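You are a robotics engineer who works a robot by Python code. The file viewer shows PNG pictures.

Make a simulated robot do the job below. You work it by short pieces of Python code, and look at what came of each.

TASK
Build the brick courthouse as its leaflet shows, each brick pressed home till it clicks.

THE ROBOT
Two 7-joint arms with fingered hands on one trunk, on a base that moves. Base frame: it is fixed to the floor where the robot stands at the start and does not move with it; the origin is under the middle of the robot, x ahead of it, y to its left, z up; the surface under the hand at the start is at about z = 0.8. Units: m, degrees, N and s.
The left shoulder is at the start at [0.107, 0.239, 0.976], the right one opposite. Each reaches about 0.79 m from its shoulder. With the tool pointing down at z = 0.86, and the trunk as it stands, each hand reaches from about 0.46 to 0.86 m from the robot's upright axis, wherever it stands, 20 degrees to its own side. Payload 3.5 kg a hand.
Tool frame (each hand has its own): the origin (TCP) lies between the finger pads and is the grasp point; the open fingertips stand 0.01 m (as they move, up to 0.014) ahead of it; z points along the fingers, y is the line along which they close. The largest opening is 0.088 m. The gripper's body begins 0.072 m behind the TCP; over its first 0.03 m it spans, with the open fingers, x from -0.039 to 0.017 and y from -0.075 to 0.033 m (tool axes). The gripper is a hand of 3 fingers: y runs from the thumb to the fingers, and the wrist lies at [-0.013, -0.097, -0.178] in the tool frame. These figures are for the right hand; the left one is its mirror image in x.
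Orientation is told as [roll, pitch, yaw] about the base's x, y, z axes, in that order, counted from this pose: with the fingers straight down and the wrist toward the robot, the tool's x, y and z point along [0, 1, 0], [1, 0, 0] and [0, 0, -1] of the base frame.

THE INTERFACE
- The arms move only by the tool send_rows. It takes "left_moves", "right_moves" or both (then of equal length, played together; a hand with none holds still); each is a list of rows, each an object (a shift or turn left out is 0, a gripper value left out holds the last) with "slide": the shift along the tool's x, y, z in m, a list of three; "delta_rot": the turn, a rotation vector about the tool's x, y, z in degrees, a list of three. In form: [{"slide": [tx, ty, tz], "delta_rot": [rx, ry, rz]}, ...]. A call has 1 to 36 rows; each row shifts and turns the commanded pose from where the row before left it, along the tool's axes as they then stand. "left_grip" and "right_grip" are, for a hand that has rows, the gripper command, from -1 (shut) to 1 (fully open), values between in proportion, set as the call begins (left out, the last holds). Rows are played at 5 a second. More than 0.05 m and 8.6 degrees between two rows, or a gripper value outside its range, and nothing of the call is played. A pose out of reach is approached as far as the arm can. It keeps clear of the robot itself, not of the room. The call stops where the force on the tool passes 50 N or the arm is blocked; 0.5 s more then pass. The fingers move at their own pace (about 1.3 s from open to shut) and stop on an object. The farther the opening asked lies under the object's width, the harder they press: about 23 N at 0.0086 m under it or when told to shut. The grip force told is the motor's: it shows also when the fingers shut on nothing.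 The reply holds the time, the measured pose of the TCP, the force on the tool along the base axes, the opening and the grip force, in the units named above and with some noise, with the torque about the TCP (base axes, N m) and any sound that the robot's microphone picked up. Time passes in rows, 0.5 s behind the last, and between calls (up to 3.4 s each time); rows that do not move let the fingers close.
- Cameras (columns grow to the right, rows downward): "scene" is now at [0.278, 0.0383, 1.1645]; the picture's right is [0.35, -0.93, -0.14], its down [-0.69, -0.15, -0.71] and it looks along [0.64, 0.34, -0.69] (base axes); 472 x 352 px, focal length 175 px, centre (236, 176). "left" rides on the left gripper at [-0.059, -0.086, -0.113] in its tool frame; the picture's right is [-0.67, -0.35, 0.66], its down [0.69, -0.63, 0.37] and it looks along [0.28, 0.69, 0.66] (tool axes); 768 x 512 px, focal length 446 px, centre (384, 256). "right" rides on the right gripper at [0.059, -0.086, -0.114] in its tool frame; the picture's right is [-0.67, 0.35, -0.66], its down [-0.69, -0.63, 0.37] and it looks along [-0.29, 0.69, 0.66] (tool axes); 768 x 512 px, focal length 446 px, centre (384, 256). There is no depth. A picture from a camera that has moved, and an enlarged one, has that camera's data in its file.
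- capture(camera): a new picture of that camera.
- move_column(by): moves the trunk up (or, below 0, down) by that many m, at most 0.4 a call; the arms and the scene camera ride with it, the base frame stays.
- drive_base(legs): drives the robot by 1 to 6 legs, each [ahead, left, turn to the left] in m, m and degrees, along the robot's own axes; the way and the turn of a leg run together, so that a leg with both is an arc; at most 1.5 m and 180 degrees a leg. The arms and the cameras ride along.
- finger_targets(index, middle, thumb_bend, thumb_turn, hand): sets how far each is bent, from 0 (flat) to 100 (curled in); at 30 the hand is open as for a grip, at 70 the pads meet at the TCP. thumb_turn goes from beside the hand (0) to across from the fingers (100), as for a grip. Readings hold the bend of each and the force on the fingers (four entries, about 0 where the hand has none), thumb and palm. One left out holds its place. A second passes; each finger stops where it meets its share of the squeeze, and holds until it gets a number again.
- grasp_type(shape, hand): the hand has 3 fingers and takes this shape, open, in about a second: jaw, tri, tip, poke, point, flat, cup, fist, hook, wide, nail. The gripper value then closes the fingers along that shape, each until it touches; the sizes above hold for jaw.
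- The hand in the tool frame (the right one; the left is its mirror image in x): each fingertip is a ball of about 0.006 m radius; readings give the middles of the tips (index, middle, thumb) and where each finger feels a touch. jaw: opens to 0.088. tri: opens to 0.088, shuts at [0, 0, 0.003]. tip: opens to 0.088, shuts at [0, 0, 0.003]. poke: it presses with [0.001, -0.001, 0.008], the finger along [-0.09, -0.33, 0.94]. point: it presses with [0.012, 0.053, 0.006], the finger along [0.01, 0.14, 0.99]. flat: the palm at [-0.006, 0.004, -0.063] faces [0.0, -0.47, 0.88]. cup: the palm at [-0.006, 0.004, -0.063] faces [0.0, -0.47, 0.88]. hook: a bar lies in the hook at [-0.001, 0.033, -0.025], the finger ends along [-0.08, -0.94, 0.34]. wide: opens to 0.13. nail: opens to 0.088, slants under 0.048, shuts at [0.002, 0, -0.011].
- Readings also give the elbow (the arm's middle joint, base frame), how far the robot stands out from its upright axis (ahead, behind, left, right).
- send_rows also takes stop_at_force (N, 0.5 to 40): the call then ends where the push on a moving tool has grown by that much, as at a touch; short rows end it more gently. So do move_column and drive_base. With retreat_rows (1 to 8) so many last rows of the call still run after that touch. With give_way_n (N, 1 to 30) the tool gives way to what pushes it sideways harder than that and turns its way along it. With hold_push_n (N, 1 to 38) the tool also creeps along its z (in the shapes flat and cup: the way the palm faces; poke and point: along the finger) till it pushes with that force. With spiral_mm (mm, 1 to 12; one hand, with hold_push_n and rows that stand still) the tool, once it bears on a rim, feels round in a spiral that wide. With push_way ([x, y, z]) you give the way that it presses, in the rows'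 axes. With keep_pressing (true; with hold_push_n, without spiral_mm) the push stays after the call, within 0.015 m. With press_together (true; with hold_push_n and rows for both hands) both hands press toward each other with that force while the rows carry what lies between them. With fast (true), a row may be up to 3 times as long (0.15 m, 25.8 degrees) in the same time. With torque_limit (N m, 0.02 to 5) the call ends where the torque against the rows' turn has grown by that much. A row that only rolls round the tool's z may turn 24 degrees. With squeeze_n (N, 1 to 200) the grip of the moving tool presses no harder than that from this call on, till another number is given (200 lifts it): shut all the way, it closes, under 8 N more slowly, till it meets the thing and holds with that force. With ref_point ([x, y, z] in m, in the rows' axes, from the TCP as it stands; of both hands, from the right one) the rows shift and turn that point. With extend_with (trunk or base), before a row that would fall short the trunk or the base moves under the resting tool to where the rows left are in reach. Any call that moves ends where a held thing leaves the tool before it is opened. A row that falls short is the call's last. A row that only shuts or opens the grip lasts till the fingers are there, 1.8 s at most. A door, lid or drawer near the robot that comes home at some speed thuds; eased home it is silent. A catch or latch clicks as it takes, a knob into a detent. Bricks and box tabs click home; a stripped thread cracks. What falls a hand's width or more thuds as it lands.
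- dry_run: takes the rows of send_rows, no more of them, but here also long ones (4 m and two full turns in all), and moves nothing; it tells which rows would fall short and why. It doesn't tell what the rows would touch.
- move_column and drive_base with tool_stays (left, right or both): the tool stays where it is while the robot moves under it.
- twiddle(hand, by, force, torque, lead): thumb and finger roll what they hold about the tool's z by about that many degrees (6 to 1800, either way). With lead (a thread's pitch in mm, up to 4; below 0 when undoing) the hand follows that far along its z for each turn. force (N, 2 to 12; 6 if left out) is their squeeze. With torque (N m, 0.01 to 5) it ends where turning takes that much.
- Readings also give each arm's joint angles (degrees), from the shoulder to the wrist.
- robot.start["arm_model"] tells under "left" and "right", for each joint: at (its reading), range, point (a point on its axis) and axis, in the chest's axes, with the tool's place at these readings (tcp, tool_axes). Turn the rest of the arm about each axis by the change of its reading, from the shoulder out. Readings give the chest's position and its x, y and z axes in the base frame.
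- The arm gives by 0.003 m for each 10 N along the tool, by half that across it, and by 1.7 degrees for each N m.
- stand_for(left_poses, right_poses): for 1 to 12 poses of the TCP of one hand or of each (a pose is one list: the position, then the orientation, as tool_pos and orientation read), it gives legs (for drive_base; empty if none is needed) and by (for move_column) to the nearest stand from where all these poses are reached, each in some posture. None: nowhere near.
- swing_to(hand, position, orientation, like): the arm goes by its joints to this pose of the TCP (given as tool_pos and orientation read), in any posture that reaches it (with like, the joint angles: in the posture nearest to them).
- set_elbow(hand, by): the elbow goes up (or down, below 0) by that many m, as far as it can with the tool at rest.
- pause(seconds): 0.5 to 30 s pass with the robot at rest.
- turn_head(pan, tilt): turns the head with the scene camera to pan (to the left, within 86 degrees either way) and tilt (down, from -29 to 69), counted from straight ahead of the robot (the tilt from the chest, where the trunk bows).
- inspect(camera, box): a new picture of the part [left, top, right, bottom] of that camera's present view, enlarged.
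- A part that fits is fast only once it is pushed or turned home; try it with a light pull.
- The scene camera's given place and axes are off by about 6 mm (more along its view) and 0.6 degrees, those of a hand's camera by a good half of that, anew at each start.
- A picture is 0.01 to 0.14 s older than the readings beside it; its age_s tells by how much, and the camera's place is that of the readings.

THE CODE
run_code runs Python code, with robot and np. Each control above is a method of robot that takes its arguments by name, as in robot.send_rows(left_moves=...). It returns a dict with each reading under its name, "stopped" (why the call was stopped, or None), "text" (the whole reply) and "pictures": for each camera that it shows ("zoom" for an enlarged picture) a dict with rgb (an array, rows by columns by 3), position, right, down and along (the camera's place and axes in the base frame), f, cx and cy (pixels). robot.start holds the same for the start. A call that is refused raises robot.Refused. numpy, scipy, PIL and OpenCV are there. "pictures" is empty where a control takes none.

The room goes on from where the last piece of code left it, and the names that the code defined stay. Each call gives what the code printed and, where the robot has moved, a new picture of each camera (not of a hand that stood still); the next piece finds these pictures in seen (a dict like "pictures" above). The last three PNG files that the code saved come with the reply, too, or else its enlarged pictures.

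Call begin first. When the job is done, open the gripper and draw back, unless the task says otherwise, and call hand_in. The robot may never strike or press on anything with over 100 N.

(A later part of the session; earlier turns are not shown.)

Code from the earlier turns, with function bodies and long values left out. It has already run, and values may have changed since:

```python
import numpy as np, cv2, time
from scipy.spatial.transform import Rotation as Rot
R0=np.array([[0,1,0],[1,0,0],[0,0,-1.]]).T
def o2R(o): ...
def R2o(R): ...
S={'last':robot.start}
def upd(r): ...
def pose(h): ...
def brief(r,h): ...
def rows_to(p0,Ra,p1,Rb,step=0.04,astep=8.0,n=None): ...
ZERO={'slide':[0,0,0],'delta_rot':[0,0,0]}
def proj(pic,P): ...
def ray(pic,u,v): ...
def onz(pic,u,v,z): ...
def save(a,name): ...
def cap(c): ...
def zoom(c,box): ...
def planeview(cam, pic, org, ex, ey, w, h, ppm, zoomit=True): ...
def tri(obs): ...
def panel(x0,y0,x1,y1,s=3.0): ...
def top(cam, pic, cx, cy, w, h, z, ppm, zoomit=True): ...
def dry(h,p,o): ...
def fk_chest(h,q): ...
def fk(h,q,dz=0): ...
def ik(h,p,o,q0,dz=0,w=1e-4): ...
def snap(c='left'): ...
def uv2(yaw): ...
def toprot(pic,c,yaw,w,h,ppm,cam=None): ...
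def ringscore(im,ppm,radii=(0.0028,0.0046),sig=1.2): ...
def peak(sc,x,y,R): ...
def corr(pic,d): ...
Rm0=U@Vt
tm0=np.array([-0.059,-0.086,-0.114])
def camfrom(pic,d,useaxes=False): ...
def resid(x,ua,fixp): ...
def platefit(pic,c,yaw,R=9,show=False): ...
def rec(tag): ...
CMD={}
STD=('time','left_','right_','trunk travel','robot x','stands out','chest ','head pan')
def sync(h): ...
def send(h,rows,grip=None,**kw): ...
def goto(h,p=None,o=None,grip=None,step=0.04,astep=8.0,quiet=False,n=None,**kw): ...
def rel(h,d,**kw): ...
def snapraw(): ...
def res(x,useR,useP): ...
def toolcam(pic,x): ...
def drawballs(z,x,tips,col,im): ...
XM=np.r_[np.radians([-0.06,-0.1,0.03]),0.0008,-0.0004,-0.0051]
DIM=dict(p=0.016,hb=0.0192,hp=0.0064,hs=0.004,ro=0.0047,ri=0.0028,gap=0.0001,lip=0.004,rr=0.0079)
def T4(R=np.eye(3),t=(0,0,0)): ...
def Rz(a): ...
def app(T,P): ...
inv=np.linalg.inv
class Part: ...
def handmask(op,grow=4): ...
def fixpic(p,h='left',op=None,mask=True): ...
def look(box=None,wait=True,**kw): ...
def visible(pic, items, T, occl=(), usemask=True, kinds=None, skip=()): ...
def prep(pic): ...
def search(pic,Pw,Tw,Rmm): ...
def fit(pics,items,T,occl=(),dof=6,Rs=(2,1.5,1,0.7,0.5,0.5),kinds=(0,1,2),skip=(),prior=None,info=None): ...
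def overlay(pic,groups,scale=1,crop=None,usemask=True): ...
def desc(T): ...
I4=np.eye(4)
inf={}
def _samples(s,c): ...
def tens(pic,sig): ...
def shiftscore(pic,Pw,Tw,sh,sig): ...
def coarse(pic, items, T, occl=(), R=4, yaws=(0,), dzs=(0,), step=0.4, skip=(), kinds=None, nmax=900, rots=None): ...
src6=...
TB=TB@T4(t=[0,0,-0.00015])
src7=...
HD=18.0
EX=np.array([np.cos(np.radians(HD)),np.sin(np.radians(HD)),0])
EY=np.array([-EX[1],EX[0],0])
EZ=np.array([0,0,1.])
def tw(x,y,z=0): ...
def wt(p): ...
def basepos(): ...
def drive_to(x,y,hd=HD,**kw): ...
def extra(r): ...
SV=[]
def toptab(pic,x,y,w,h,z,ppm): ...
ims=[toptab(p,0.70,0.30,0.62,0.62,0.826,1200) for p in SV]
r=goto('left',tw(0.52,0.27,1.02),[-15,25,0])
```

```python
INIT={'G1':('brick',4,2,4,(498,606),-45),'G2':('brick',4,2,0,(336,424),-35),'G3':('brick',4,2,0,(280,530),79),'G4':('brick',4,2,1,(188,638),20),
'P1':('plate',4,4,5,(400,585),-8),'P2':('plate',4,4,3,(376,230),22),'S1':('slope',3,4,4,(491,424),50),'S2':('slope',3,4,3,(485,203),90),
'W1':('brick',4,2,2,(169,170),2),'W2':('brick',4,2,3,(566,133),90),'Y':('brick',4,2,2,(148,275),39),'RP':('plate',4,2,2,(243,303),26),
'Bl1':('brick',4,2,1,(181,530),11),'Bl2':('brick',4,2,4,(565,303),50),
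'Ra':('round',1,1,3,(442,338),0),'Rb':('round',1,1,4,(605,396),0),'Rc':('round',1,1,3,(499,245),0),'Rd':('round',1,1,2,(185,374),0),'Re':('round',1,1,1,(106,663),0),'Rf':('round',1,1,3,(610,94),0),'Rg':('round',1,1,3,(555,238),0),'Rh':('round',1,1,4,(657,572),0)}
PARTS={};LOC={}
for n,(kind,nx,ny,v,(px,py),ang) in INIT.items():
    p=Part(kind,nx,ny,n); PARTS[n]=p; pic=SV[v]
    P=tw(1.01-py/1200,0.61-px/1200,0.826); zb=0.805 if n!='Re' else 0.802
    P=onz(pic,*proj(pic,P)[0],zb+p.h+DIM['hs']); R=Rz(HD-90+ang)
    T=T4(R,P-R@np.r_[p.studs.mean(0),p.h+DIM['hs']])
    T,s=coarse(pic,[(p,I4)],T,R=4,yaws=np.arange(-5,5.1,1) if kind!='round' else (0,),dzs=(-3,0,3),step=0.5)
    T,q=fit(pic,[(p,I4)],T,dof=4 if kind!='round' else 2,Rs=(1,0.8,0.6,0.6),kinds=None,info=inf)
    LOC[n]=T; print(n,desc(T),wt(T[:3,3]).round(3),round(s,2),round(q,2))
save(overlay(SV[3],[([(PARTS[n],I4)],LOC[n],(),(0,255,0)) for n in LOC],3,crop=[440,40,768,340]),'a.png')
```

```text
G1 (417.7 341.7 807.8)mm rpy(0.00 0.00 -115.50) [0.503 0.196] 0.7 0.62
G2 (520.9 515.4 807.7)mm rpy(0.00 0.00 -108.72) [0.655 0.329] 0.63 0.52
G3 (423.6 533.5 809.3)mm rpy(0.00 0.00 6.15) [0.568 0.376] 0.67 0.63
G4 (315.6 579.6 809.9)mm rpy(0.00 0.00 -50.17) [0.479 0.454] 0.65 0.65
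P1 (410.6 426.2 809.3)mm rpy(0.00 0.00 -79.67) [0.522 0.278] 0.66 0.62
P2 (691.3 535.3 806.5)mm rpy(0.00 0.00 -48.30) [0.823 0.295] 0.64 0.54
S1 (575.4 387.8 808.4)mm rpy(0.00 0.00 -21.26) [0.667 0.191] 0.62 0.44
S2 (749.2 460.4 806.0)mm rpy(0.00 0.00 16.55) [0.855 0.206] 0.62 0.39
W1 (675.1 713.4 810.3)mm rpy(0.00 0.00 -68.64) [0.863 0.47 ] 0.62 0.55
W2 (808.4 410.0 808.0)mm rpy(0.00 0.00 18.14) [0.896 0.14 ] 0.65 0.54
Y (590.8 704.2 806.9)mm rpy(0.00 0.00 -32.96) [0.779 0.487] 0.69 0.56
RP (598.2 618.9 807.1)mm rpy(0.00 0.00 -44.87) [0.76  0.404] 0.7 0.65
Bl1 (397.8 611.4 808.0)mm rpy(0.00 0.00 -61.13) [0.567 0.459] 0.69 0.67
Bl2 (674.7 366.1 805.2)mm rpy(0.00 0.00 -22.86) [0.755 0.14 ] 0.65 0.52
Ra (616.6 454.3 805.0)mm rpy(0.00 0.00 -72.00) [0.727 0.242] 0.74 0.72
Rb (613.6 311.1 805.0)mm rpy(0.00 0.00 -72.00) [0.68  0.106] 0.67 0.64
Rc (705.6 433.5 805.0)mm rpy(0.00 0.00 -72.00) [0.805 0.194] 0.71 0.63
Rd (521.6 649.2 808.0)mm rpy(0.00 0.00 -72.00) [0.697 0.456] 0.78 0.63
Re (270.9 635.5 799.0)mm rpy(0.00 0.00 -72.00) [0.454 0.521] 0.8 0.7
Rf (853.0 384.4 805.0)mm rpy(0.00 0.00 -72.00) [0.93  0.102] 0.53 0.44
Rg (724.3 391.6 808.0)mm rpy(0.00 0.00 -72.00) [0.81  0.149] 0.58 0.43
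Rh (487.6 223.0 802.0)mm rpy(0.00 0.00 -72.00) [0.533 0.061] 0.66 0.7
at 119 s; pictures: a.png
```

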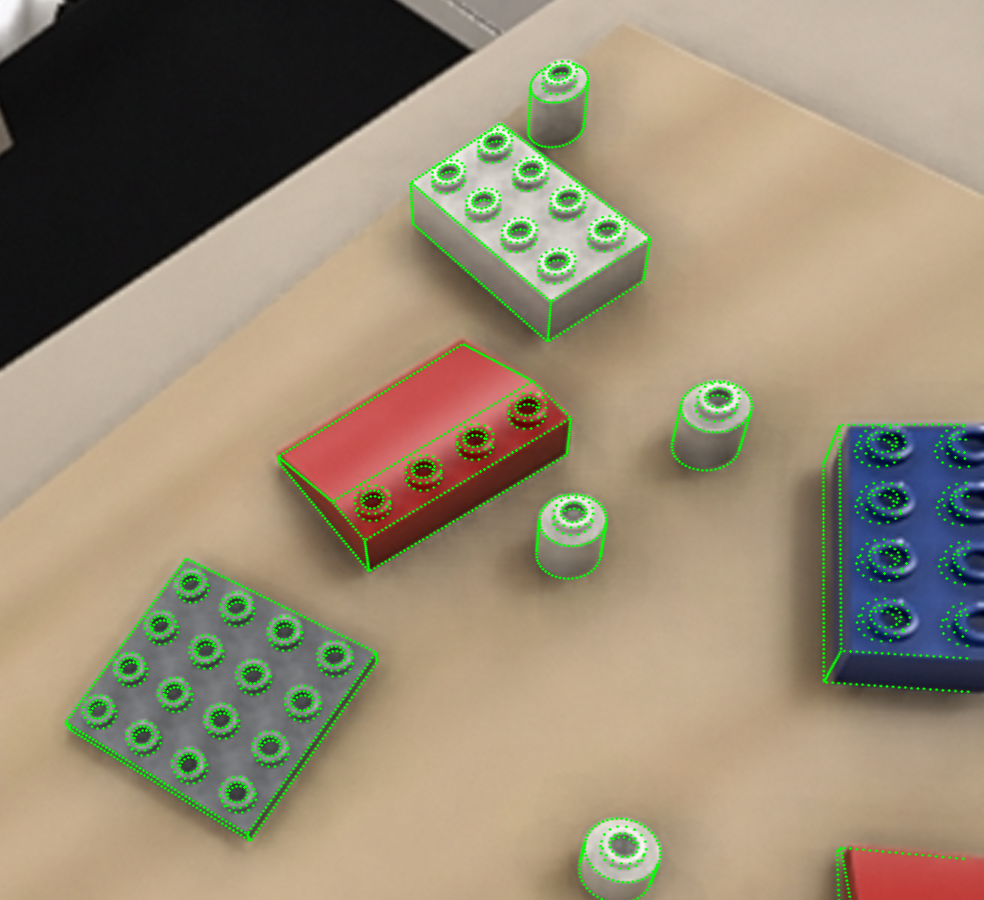

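```python
src8=r'''
def gval(op): return float(np.clip(op/0.044-1,-1,1))
def yawof(T): return np.degrees(np.arctan2(T[1,0],T[0,0]))
def wrap(a,m=360): return (a+m/2)%m-m/2
def boxfor(pic,pts,margin=12,minw=150):
    uv=proj(pic,pts); lo=uv.min(0)-margin; hi=uv.max(0)+margin; c=(lo+hi)/2; w=max(hi[0]-lo[0],(hi[1]-lo[1])*1.5,minw); w=min(w,768); h=w/1.5
    l=np.clip(c[0]-w/2,0,768-w); t=np.clip(c[1]-h/2,0,512-h); return [int(l),int(t),int(l+w),int(t+h)]
def nowcam():
    Rt=pose('left')[1]; q={'f':445.6,'cx':384.,'cy':256.,'position':CMD['left'][0]+Rt@(tm0+XM[3:])}
    q['right'],q['down'],q['along']=(Rt@Rm0@Rot.from_rotvec(XM[:3]).as_matrix()).T; return q
def locate(n,R=6,yr=4,dzs=(-3,-1.5,0,1.5,3),show=None,wait=True,dof=None):
    p=PARTS[n]; T=LOC[n]
    if wait: upd(robot.pause(seconds=0.5))
    pic=look(boxfor(nowcam(),app(T,p.P),margin=15+R*2.5,minw=200),wait=False)
    rd=p.kind=='round'
    T,s=coarse(pic,[(p,I4)],T,R=R,yaws=np.arange(-yr,yr+.1,1) if not rd else (0,),dzs=dzs,step=0.5)
    inf={}; T,q=fit(pic,[(p,I4)],T,dof=dof or (4 if not rd else 't'),Rs=(1,0.8,0.6,0.5,0.4,0.4),kinds=None,info=inf)
    print(n,'at',desc(T),'score %.2f q %.2f'%(s,q)); LOC[n]=T
    if show: save(overlay(pic,[([(p,I4)],T,(),(0,255,0))]),show)
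    return pic,q
def held(n,R=3,show=None,wait=True,search=True,pic=None):
    p=PARTS[n]
    if pic is None:
        if wait: upd(robot.pause(seconds=0.5))
        T=T4(pose('left')[1],CMD['left'][0])@S['H']
        pic=look(boxfor(nowcam(),app(T,p.P),margin=20,minw=200),wait=False)
    T=pic['Tt']@S['H']; s=0
    if search:
        ax=pic['Tt'][:3,:3]
        rots=[Rot.from_rotvec(np.radians(ax[:,2]*a+ax[:,1]*b)).as_matrix() for a in ((-3,-2,-1,0,1,2,3) if p.kind!='round' else (0,)) for b in (-2,0,2)]
        T,s=coarse(pic,[(p,I4)],T,R=R,rots=rots,dzs=(-1.5,0,1.5),step=0.4)
    inf={}; T,q=fit(pic,[(p,I4)],T,dof=6 if p.kind!='round' else 'tilt',Rs=(1,0.8,0.6,0.5,0.4,0.4,0.3,0.3),kinds=None,info=inf)
    S['H']=inv(pic['Tt'])@T; print(n,'held',desc(inv(T4(R0))@S['H'] if 0 else T4(R0)@S['H']),'score %.2f q %.2f n %d'%(s,q,inf['n']))
    if show: save(overlay(pic,[([(p,I4)],T,(),(0,255,0))]),show)
    return pic,q
'''
open('lib7.py','w').write(src8); exec(src8)
r=drive_to(0.0,0.03)
T=LOC['G1']; yaw=wrap(yawof(T)+90)
r=goto('left',np.r_[T[:2,3],0.95],[0,0,yaw],grip=gval(0.052))
r=goto('left',np.r_[T[:2,3],0.862],[0,0,yaw]); print(r['left_joint angles'])
pic,q=locate('G1',show='a.png')
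```

```text
base at [ 0.005  0.029 17.8  ] None []
left t 122.9 pos [0.4171, 0.3402, 0.9492] ori [-0.1, 0.0, -25.3] F [-0.4, 0.6, -0.5] M [-0.02, 0.0, 0.0] open 0.0525 gf 0.0 stopped None
left t 124.0 pos [0.418, 0.3426, 0.8603] ori [-0.2, 0.0, -25.2] F [-0.3, 0.7, -0.4] M [-0.04, 0.02, -0.01] open 0.0525 gf 0.0 stopped None
[54.1, 62.9, -54.6, 110.0, 79.0, -58.9, 31.8]
G1 at (416.4 343.3 808.5)mm rpy(0.00 0.00 -115.45) score 0.48 q 0.92
at 124 s; pictures: scene, right, left, a.png
```

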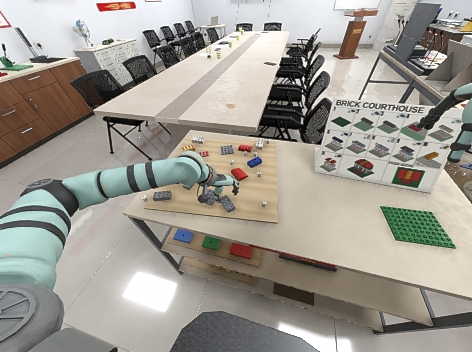

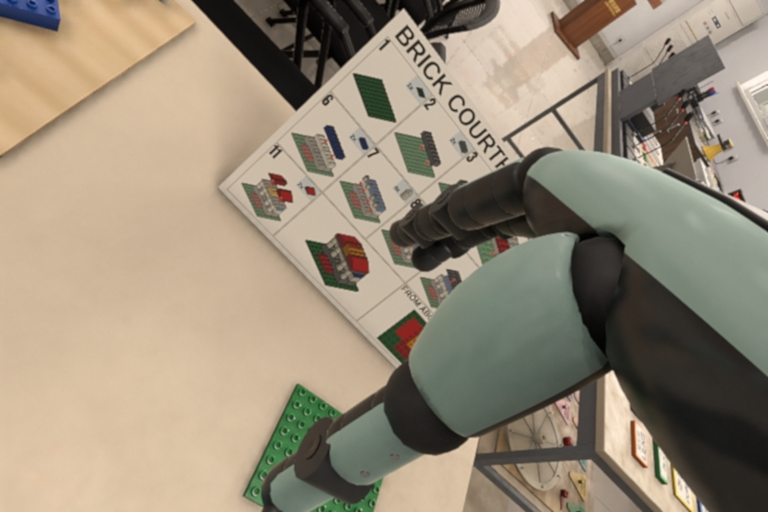

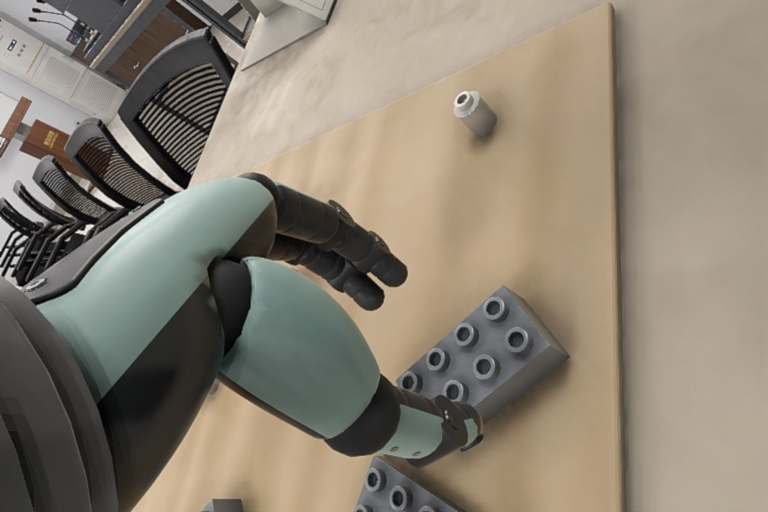

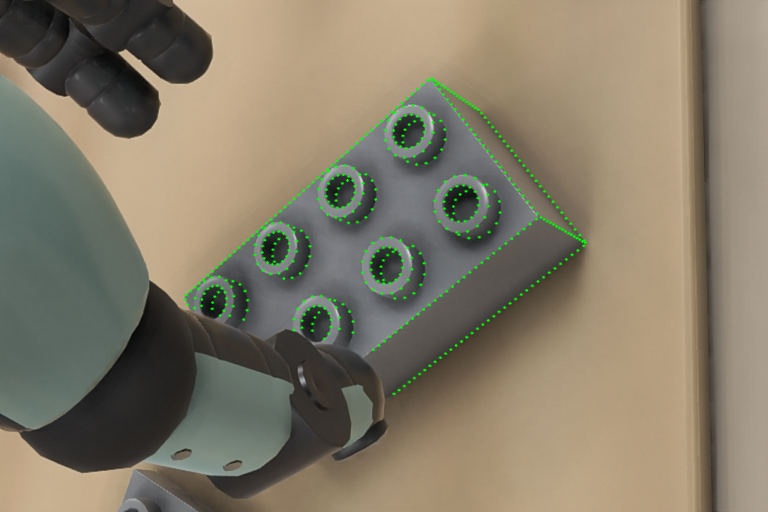

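```python
src9=r'''
def grasp(n,yaw,hz=0.016,dx=0.001,dy=0.0,lift=0.04,squeeze=200,show='a.png',tilt=(0,0)):
    T=LOC[n]; R=o2R([tilt[0],tilt[1],yaw]); p=T[:3,3]+[0,0,hz]-R[:,0]*dx-R[:,1]*dy
    goto('left',np.r_[p[:2],max(CMD['left'][0][2],p[2]+0.02)],R,quiet=True)
    r=goto('left',p,R,step=0.01,stop_at_force=4,quiet=True)
    if r['stopped']: brief(r,'left'); return False
    r=send('left',[ZERO]*2,-1,squeeze_n=squeeze); r=upd(robot.pause(seconds=0.8)); brief(r,'left'); print(r['left_fingertips'],r['left_finger forces'])
    S['H']=inv(T4(pose('left')[1],CMD['left'][0]))@T
    r=rel('left',[0,0,lift],step=0.012)
    held(n,show=show); return True
'''
open('lib8.py','w').write(src9); exec(src9)
grasp('G1',wrap(yawof(LOC['G1'])+90))
print(S['last']['text'])
```

```text
left t 129.7 pos [0.4164, 0.3423, 0.8251] ori [-0.1, 0.1, -25.4] F [0.5, 0.0, 1.6] M [0.02, 0.01, -0.01] open 0.0132 gf 23.0 stopped None
[[-0.0062, 0.0116, 0.0025], [0.0083, 0.013, 0.0037], [-0.0001, -0.0201, 0.003]] [13.0, 8.6, 0.1, 0.1, 21.9, 0.0]
left t 130.9 pos [0.4161, 0.3424, 0.8639] ori [0.0, 0.1, -25.4] F [-0.5, 0.3, 0.1] M [0.01, -0.03, 0.0] open 0.0125 gf 23.4 stopped None
G1 held (-2.5 2.4 -16.3)mm rpy(-1.26 -2.54 -85.47) score 0.20 q 0.36 n 283
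time: 131.4
left_tool_pos: [0.4161, 0.3422, 0.8635]
left_orientation: [-0.1, 0.1, -25.4]
left_ft_force: [0.8, -0.3, -0.7]
left_mean force: [0.24, -0.15, -0.14]
left_moment: [0.03, 0.01, -0.04]
left_opening: 0.0125
left_grip_force: 23.4
left_shape: jaw
left_bend: [64.0, 64.0, 60.0, 100.0]
left_finger forces: [16.3, 9.9, 0.0, 0.0, 24.6, 0.1]
left_fingertips: [[-0.0011, 0.0118, 0.0033], [0.0095, 0.0122, 0.0046], [-0.0018, -0.0196, 0.0033]]
left_touch: [[-0.0008, 0.0131, 0.0031], [0.0073, 0.0108, 0.0078], [-0.0016, -0.0194, 0.0023]]
left_joint angles: [54.1, 63.2, -54.5, 110.6, 79.1, -59.1, 32.1]
left_elbow: [0.0889, 0.5478, 1.0684]
right_tool_pos: [0.5233, -0.0541, 1.1696]
right_orientation: [0.2, 0.1, 17.7]
right_ft_force: [-1.0, 0.3, 0.1]
right_mean force: [0.11, -0.1, -0.04]
right_moment: [-0.01, 0.01, -0.02]
right_opening: 0.0877
right_grip_force: 0.1
right_shape: jaw
right_bend: [30.0, 30.0, 30.0, 97.0]
right_finger forces: [0.1, 0.0, 0.0, 0.0, 0.0, 0.0]
right_fingertips: [[0.005, 0.0495, 0.0019], [-0.0088, 0.0496, 0.002], [0.0003, -0.0497, 0.002]]
right_joint angles: [105.3, 85.5, -64.2, 116.6, -123.7, 100.2, -153.1]
right_elbow: [0.345, -0.359, 1.2708]
trunk travel left (down, up): [-0.226, 0.229]
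robot x, y, heading: [-0.0046, 0.029, 17.8]
stands out: [0.544, 0.25, 0.533, 0.544]
chest position: [0.0058, 0.0323, 1.148]
chest axes: [[0.9422, 0.3034, -0.1421], [-0.3065, 0.9519, 0.0], [0.1353, 0.0435, 0.9898]]
head pan, tilt: [15.0, 37.9]
at 131 s; pictures: scene, left, a.png
```

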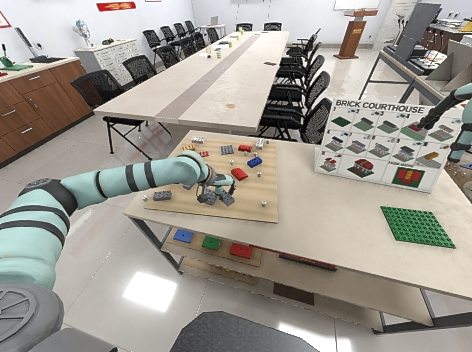

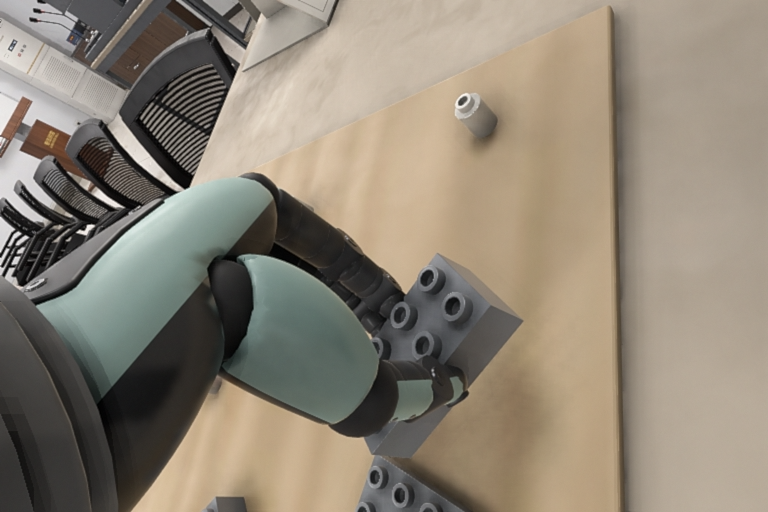

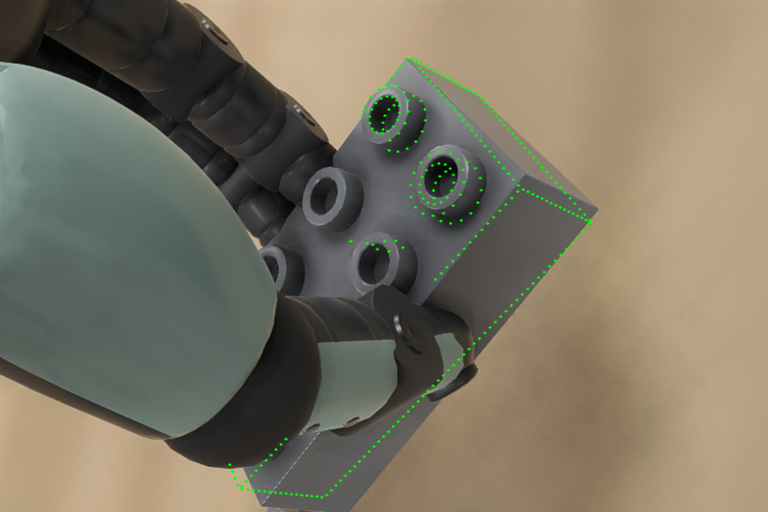

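```python
sc=cap('scene'); uv=proj(sc,CMD['left'][0])[0]
z=zoom('scene',[uv[0]-36,uv[1]-32,uv[0]+36,uv[1]+22]); save(cv2.resize(z['rgb'],None,fx=2,fy=2,interpolation=cv2.INTER_CUBIC),'b.png')
pic=look([300,230,600,470],wait=False,op=0.03); p=PARTS['G1']
T=pic['Tt']@T4(R0.T)@T4(Rz(-90),[0,0,-0.016]); ax=pic['Tt'][:3,:3]
rots=[Rot.from_rotvec(np.radians(ax[:,2]*a+ax[:,1]*b+ax[:,0]*c)).as_matrix() for a in np.arange(-16,17,2) for b in (-6,-3,0,3,6) for c in (-6,0,6)]
T,s=coarse(pic,[(p,I4)],T,R=6,rots=rots,dzs=(-2,0,2),step=0.7); print(s)
T,q=fit(pic,[(p,I4)],T,Rs=(1.5,1,1,0.8,0.6,0.5,0.4,0.4),kinds=None); S['H']=inv(pic['Tt'])@T; print(desc(T4(R0)@S['H']),q)
im=overlay(pic,[([(p,I4)],T,(),(0,255,0))],2)
z=dict(pic); z['f']*=2; z['cx']*=2; z['cy']*=2
drawballs(z,XM,S['last']['left_fingertips'],(255,255,0),im); save(im,'a.png')
print(app(inv(S['H']),np.array(S['last']['left_fingertips']))*1000)
```

```text
0.2835427792297845
(-4.6 1.0 -16.2)mm rpy(-2.09 -3.59 -80.99) 0.9136450886726379
[[  5.4221  15.4255  13.1809]
 [ -5.0455  17.5023  12.6101]
 [  1.2055 -15.6859  12.3113]]
at 131 s; pictures: b.png, a.png
```

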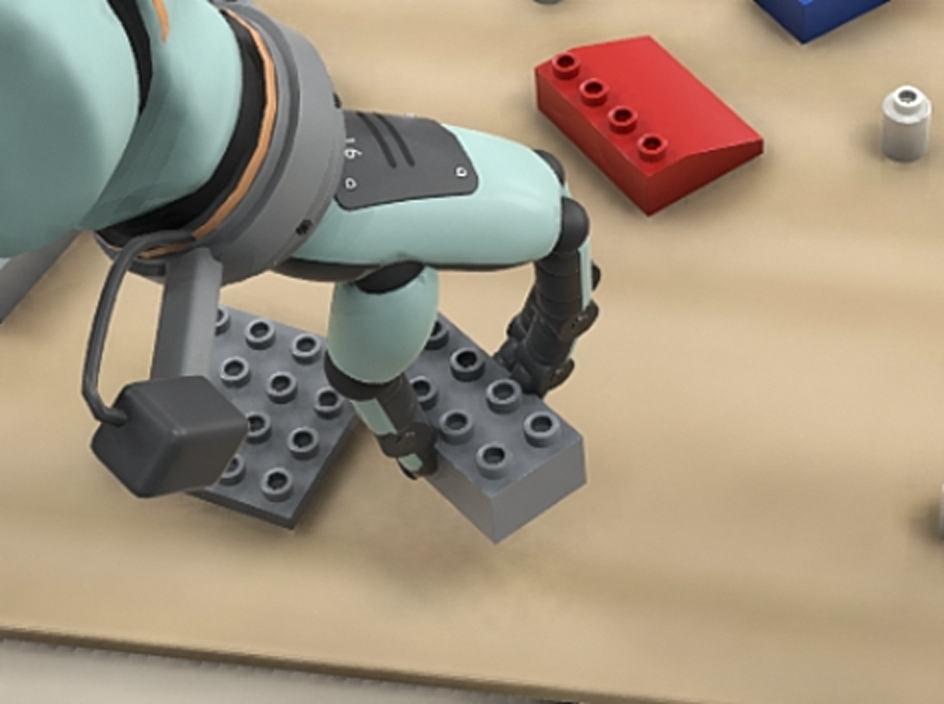

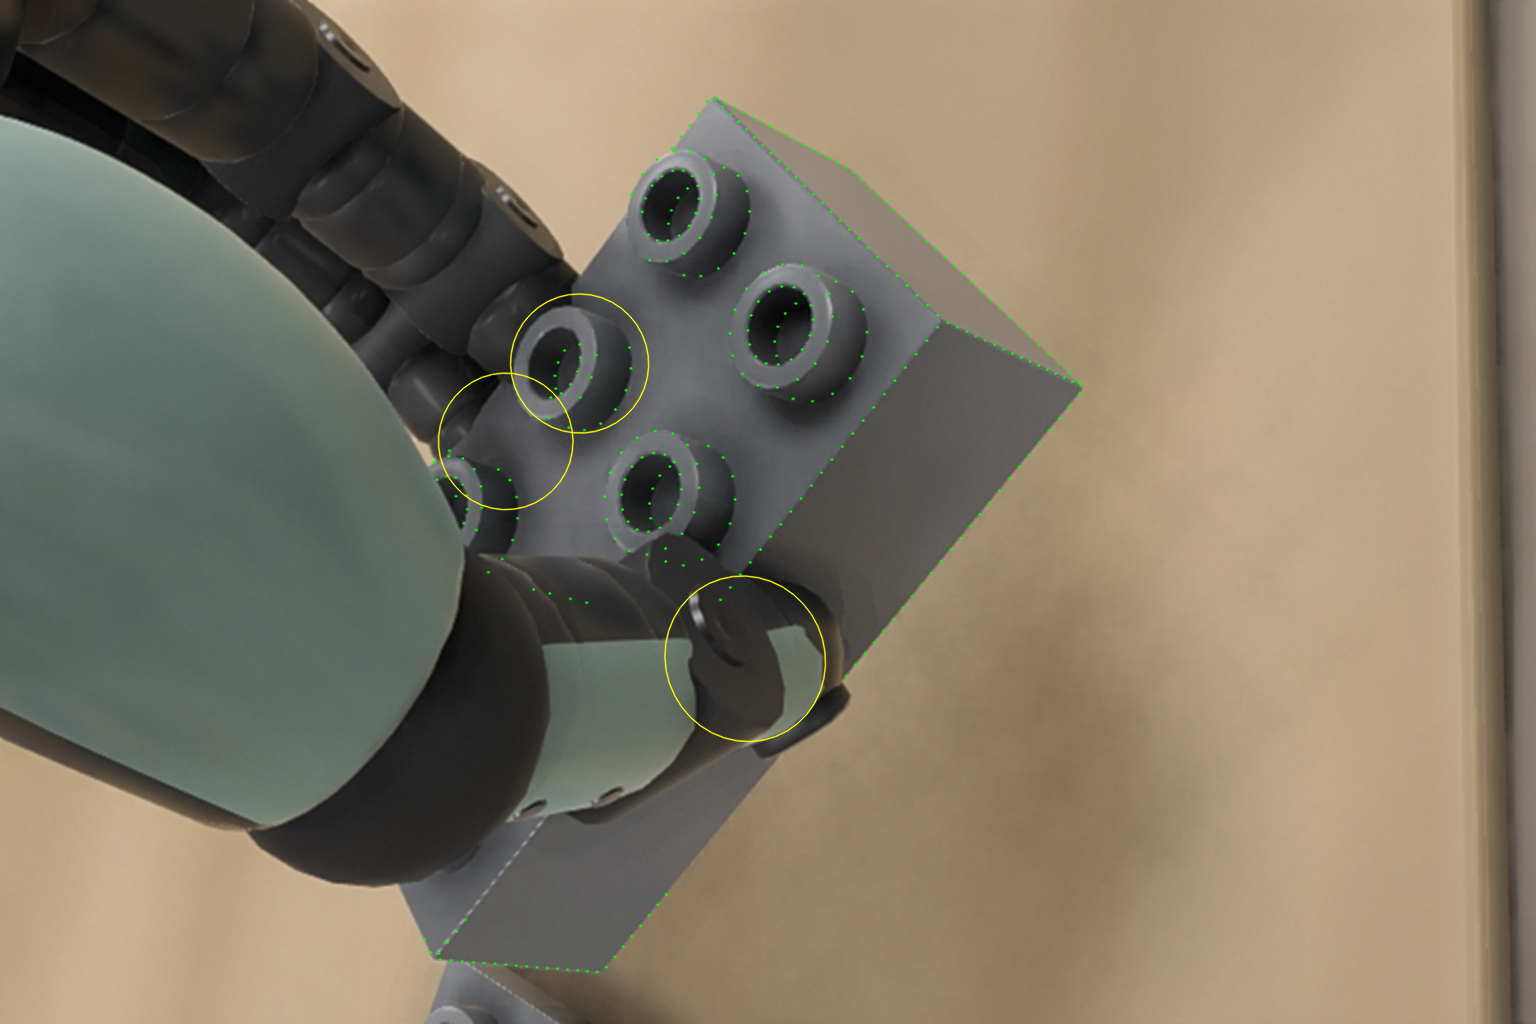

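```python
r=rel('left',[0,0,-0.036],step=0.012)
for sq in [15,10,6,3]:
    r=send('left',[ZERO]*3,-1,squeeze_n=sq); r=upd(robot.pause(seconds=1.0))
    print(sq,r['left_opening'],r['left_grip_force'],r['left_finger forces'],r['left_fingertips'],r.get('left_touch'),r['left_mean force'])
    pic,q=held('G1',R=4)
```

```text
left t 132.7 pos [0.4164, 0.3415, 0.8274] ori [-0.1, 0.1, -25.4] F [0.6, -0.5, -0.4] M [0.01, 0.01, -0.02] open 0.0125 gf 23.3 stopped None
15 0.0129 15.1 [10.0, 7.6, 0.0, 0.0, 17.7, 0.0] [[-0.0045, 0.0122, 0.0046], [0.0095, 0.011, 0.0038], [-0.0005, -0.0206, 0.0034]] [[-0.0042, 0.0114, 0.0026], [0.0107, 0.011, 0.0071], [-0.0009, -0.0205, 0.0037]] [0.29, 0.14, 0.04]
G1 held (-5.1 1.4 -16.3)mm rpy(-2.06 -0.27 -84.72) score 0.35 q 0.84 n 298
10 0.0126 10.1 [7.3, 6.1, 0.1, 0.0, 13.3, 0.0] [[-0.0053, 0.0122, 0.0041], [0.0099, 0.0115, 0.0044], [-0.0029, -0.0205, 0.0031]] [[-0.0048, 0.012, 0.004], [0.0092, 0.0107, 0.0052], [-0.0025, -0.0199, 0.0024]] [0.0, 0.02, 0.08]
G1 held (-5.2 -0.5 -16.5)mm rpy(-1.85 -1.07 -84.24) score 0.44 q 0.84 n 305
6 0.0136 6.1 [4.6, 4.5, 0.0, 0.1, 9.3, 0.0] [[-0.0045, 0.013, 0.0045], [0.0089, 0.0116, 0.0042], [-0.0026, -0.0204, 0.0032]] [[-0.0051, 0.0118, 0.0042], [0.0085, 0.0105, 0.0049], [-0.003, -0.0197, 0.0031]] [0.0, 0.09, 0.06]
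G1 held (-5.5 -0.4 -16.5)mm rpy(-1.38 -1.23 -84.95) score 0.41 q 0.82 n 306
3 0.0143 2.5 [3.7, 3.2, 0.0, 0.1, 6.8, 0.0] [[-0.0056, 0.013, 0.0045], [0.0103, 0.0111, 0.0042], [-0.0026, -0.0204, 0.0032]] [[-0.0056, 0.0117, 0.0038], [0.01, 0.0119, 0.0038], [-0.0029, -0.0199, 0.0031]] [-0.3, -0.21, -0.08]
G1 held (-5.3 0.1 -16.5)mm rpy(-1.83 -0.21 -85.41) score 0.41 q 0.84 n 302
at 142 s; pictures: scene, left, 266_zoom.png, 270_zoom.png, 274_zoom.png
```

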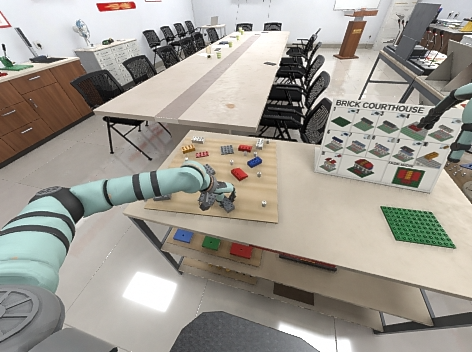

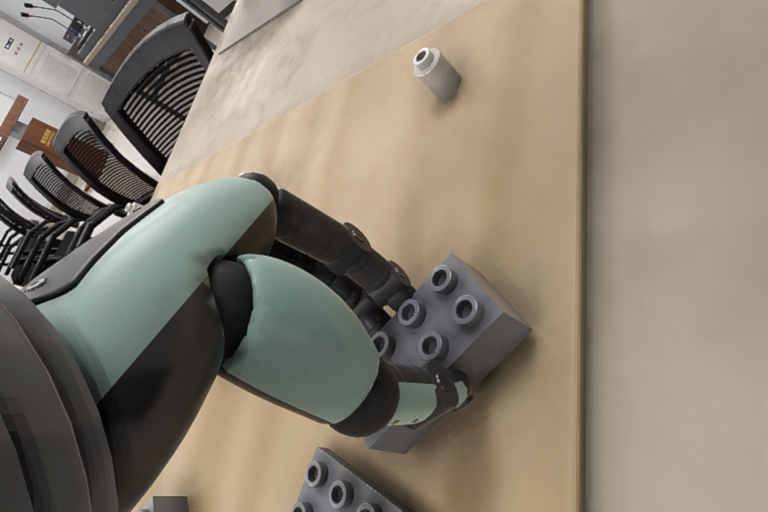

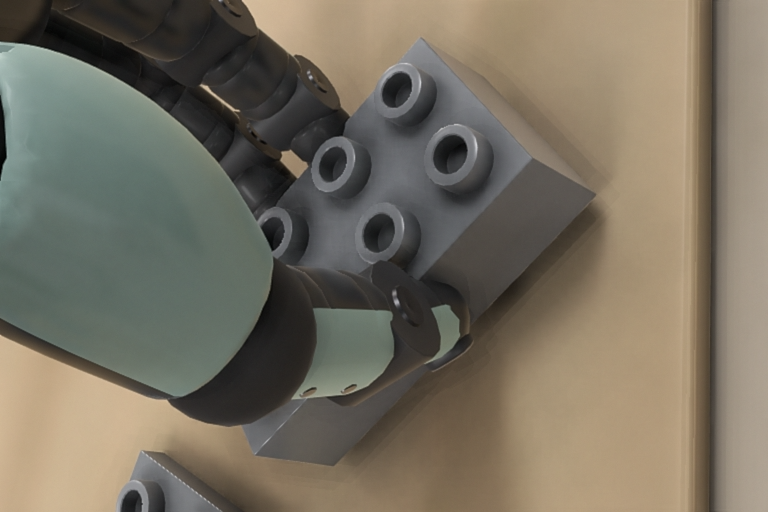

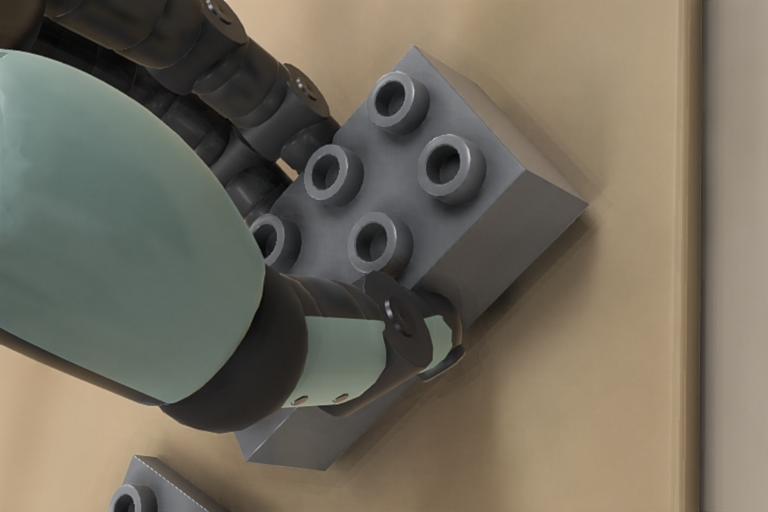

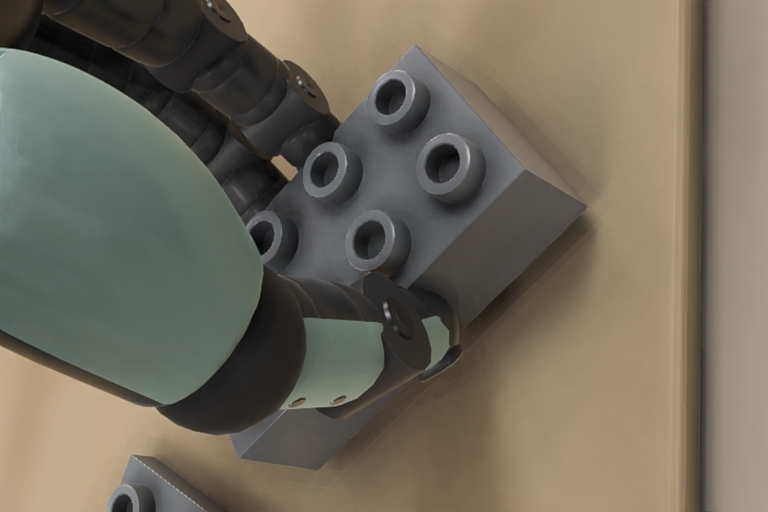

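```python
r=rel('left',[0,0,-0.003],stop_at_force=3)
r=send('left',[ZERO]*3,gval(0.05),squeeze_n=8); r=upd(robot.pause(seconds=0.5))
LOC['G1']=T4(pose('left')[1],CMD['left'][0])@S['H']; T=LOC['G1']; LOC['G1']=T4(Rz(yawof(T)),T[:3,3])
locate('G1',R=4)
T=LOC['G1']; R=o2R([0,0,wrap(yawof(T)+90)]); goto('left',T[:3,3]+[0,0,0.016]-R[:,0]*0.001,R)
for op in [0.042,0.038,0.034,0.030,0.026,0.022,0.018]:
    r=send('left',[ZERO]*3,gval(op)); r=upd(robot.pause(seconds=0.5))
    print(op,r['left_opening'],r['left_grip_force'],r['left_bend'],r['left_finger forces'],r['left_fingertips'],r.get('left_touch'))
S['H']=inv(T4(pose('left')[1],CMD['left'][0]))@T
pic,q=held('G1',R=4,show='a.png')
```

```text
left t 143.1 pos [0.4169, 0.3417, 0.8256] ori [-0.1, 0.1, -25.4] F [1.9, 0.4, 4.3] M [-0.12, -0.22, -0.01] open 0.015 gf 3.1 stopped None
G1 at (413.2 344.9 808.1)mm rpy(0.00 0.00 -111.94) score 0.43 q 0.91
left t 146.9 pos [0.4133, 0.3427, 0.8239] ori [0.0, -0.2, -21.8] F [0.1, -0.2, -0.1] M [0.04, -0.01, 0.02] open 0.0489 gf 0.0 stopped None
0.042 0.042 0.0 [51.0, 51.0, 51.0, 100.0] [0.0, 0.0, 0.0, 0.1, 0.0, 0.0] [[-0.005, 0.0273, 0.002], [0.0089, 0.0265, 0.0039], [0.0008, -0.0281, 0.0024]] None
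0.038 0.0372 0.0 [52.0, 53.0, 53.0, 100.0] [0.1, 0.0, 0.1, 0.0, 0.0, 0.1] [[-0.0051, 0.0258, 0.0038], [0.009, 0.0256, 0.0029], [0.0003, -0.0252, 0.0017]] None
0.034 0.0342 0.0 [55.0, 54.0, 54.0, 100.0] [0.0, 0.0, 0.0, 0.1, 0.1, 0.1] [[-0.0042, 0.022, 0.0033], [0.0091, 0.0238, 0.0027], [-0.0003, -0.0241, 0.0025]] None
0.03 0.0307 0.1 [56.0, 56.0, 56.0, 100.0] [0.0, 0.1, 0.1, 0.0, 0.0, 0.0] [[-0.0053, 0.0211, 0.0032], [0.0083, 0.021, 0.0026], [-0.0001, -0.0221, 0.0033]] None
0.026 0.0258 0.7 [57.0, 57.0, 59.0, 100.0] [0.0, 0.1, 0.1, 0.0, 0.0, 0.0] [[-0.0048, 0.0198, 0.0043], [0.0083, 0.021, 0.0026], [0.0002, -0.0196, 0.0028]] None
0.022 0.0235 4.3 [59.0, 58.0, 60.0, 100.0] [1.8, 0.5, 0.0, 0.0, 2.8, 0.0] [[-0.0052, 0.0177, 0.0028], [0.0093, 0.0187, 0.0035], [-0.0009, -0.0166, 0.0011]] [[-0.0045, 0.0156, 0.0031], [0.0101, 0.0168, 0.003], [-0.001, -0.0151, 0.002]]
0.018 0.0233 8.0 [60.0, 59.0, 61.0, 100.0] [3.3, 0.7, 0.0, 0.0, 4.6, 0.1] [[-0.0053, 0.0173, 0.0025], [0.0101, 0.0195, 0.0033], [0.0002, -0.0172, 0.0036]] [[-0.0051, 0.016, 0.0024], [0.0099, 0.0173, 0.0029], [0.0001, -0.015, 0.0034]]
G1 held (0.4 1.3 -16.1)mm rpy(0.25 0.08 -91.19) score 0.47 q 0.91 n 281
at 159 s; pictures: scene, left, a.png
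```

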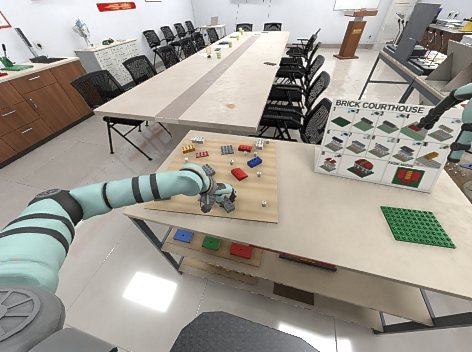

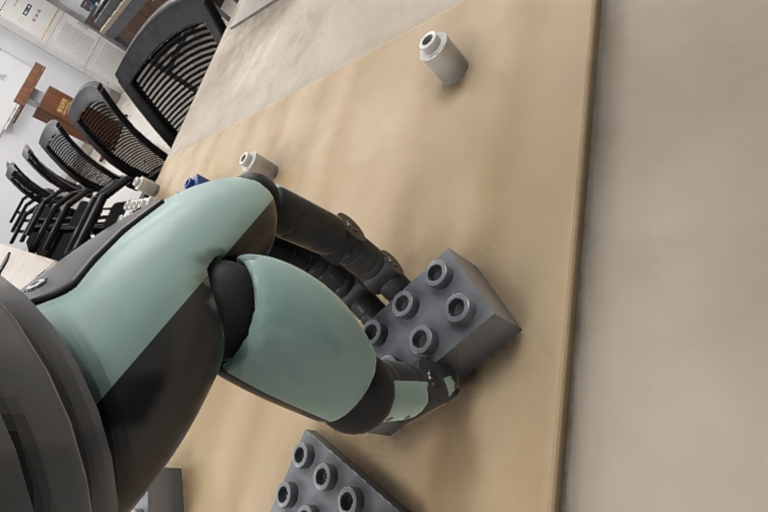

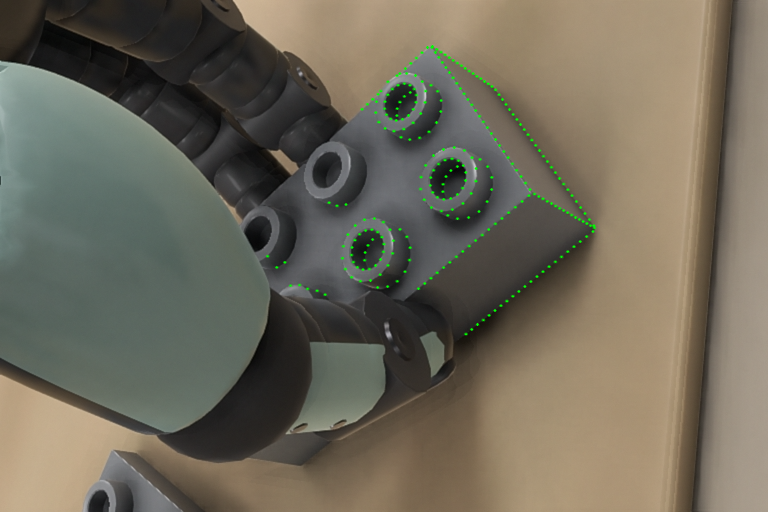

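```python
r=rel('left',[0,0,0.006],quiet=True)
for sq in [8,12,16,20]:
    r=send('left',[ZERO]*3,-1,squeeze_n=sq); r=upd(robot.pause(seconds=1.0))
    print(sq,r['left_opening'],r['left_grip_force'],r['left_finger forces'],r['left_fingertips'],r.get('left_touch'))
    pic,q=held('G1',R=4,show='a.png')
```

```text
8 0.0226 8.0 [4.7, 1.8, 0.0, 0.0, 6.4, 0.1] [[-0.0057, 0.0162, 0.0023], [0.0099, 0.0175, 0.0032], [0.0, -0.016, 0.0032]] [[-0.0042, 0.016, 0.0034], [0.0097, 0.017, 0.0032], [0.0008, -0.0146, 0.003]]
G1 held (0.2 1.3 -16.2)mm rpy(-0.40 0.09 -91.03) score 0.46 q 0.90 n 293
12 0.0216 11.5 [7.1, 3.2, 0.0, 0.1, 10.4, 0.0] [[-0.0057, 0.0162, 0.0023], [0.0099, 0.0175, 0.0032], [-0.0005, -0.0142, 0.0025]] [[-0.0047, 0.0172, 0.0031], [0.0092, 0.0169, 0.0044], [-0.0001, -0.0149, 0.0023]]
G1 held (0.2 1.4 -16.2)mm rpy(-1.93 0.19 -90.43) score 0.41 q 0.91 n 294
16 0.021 16.3 [9.7, 5.2, 0.0, 0.0, 14.8, 0.0] [[-0.0056, 0.0164, 0.003], [0.0092, 0.0175, 0.003], [-0.0003, -0.0161, 0.0017]] [[-0.0057, 0.0157, 0.0028], [0.0088, 0.0168, 0.0041], [-0.0001, -0.0145, 0.0021]]
G1 held (-0.2 1.0 -16.2)mm rpy(-1.37 0.29 -92.56) score 0.44 q 0.88 n 273
20 0.0194 20.4 [12.1, 5.7, 0.0, 0.0, 17.7, 0.0] [[-0.0047, 0.0162, 0.0032], [0.009, 0.0174, 0.0024], [-0.0009, -0.0157, 0.0025]] [[-0.0023, 0.0161, 0.0026], [0.0076, 0.0166, 0.006], [-0.0018, -0.015, 0.0027]]
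G1 held (-0.2 1.1 -16.3)mm rpy(-0.97 -0.21 -87.72) score 0.36 q 0.91 n 281
at 169 s; pictures: scene, left, a.png
```

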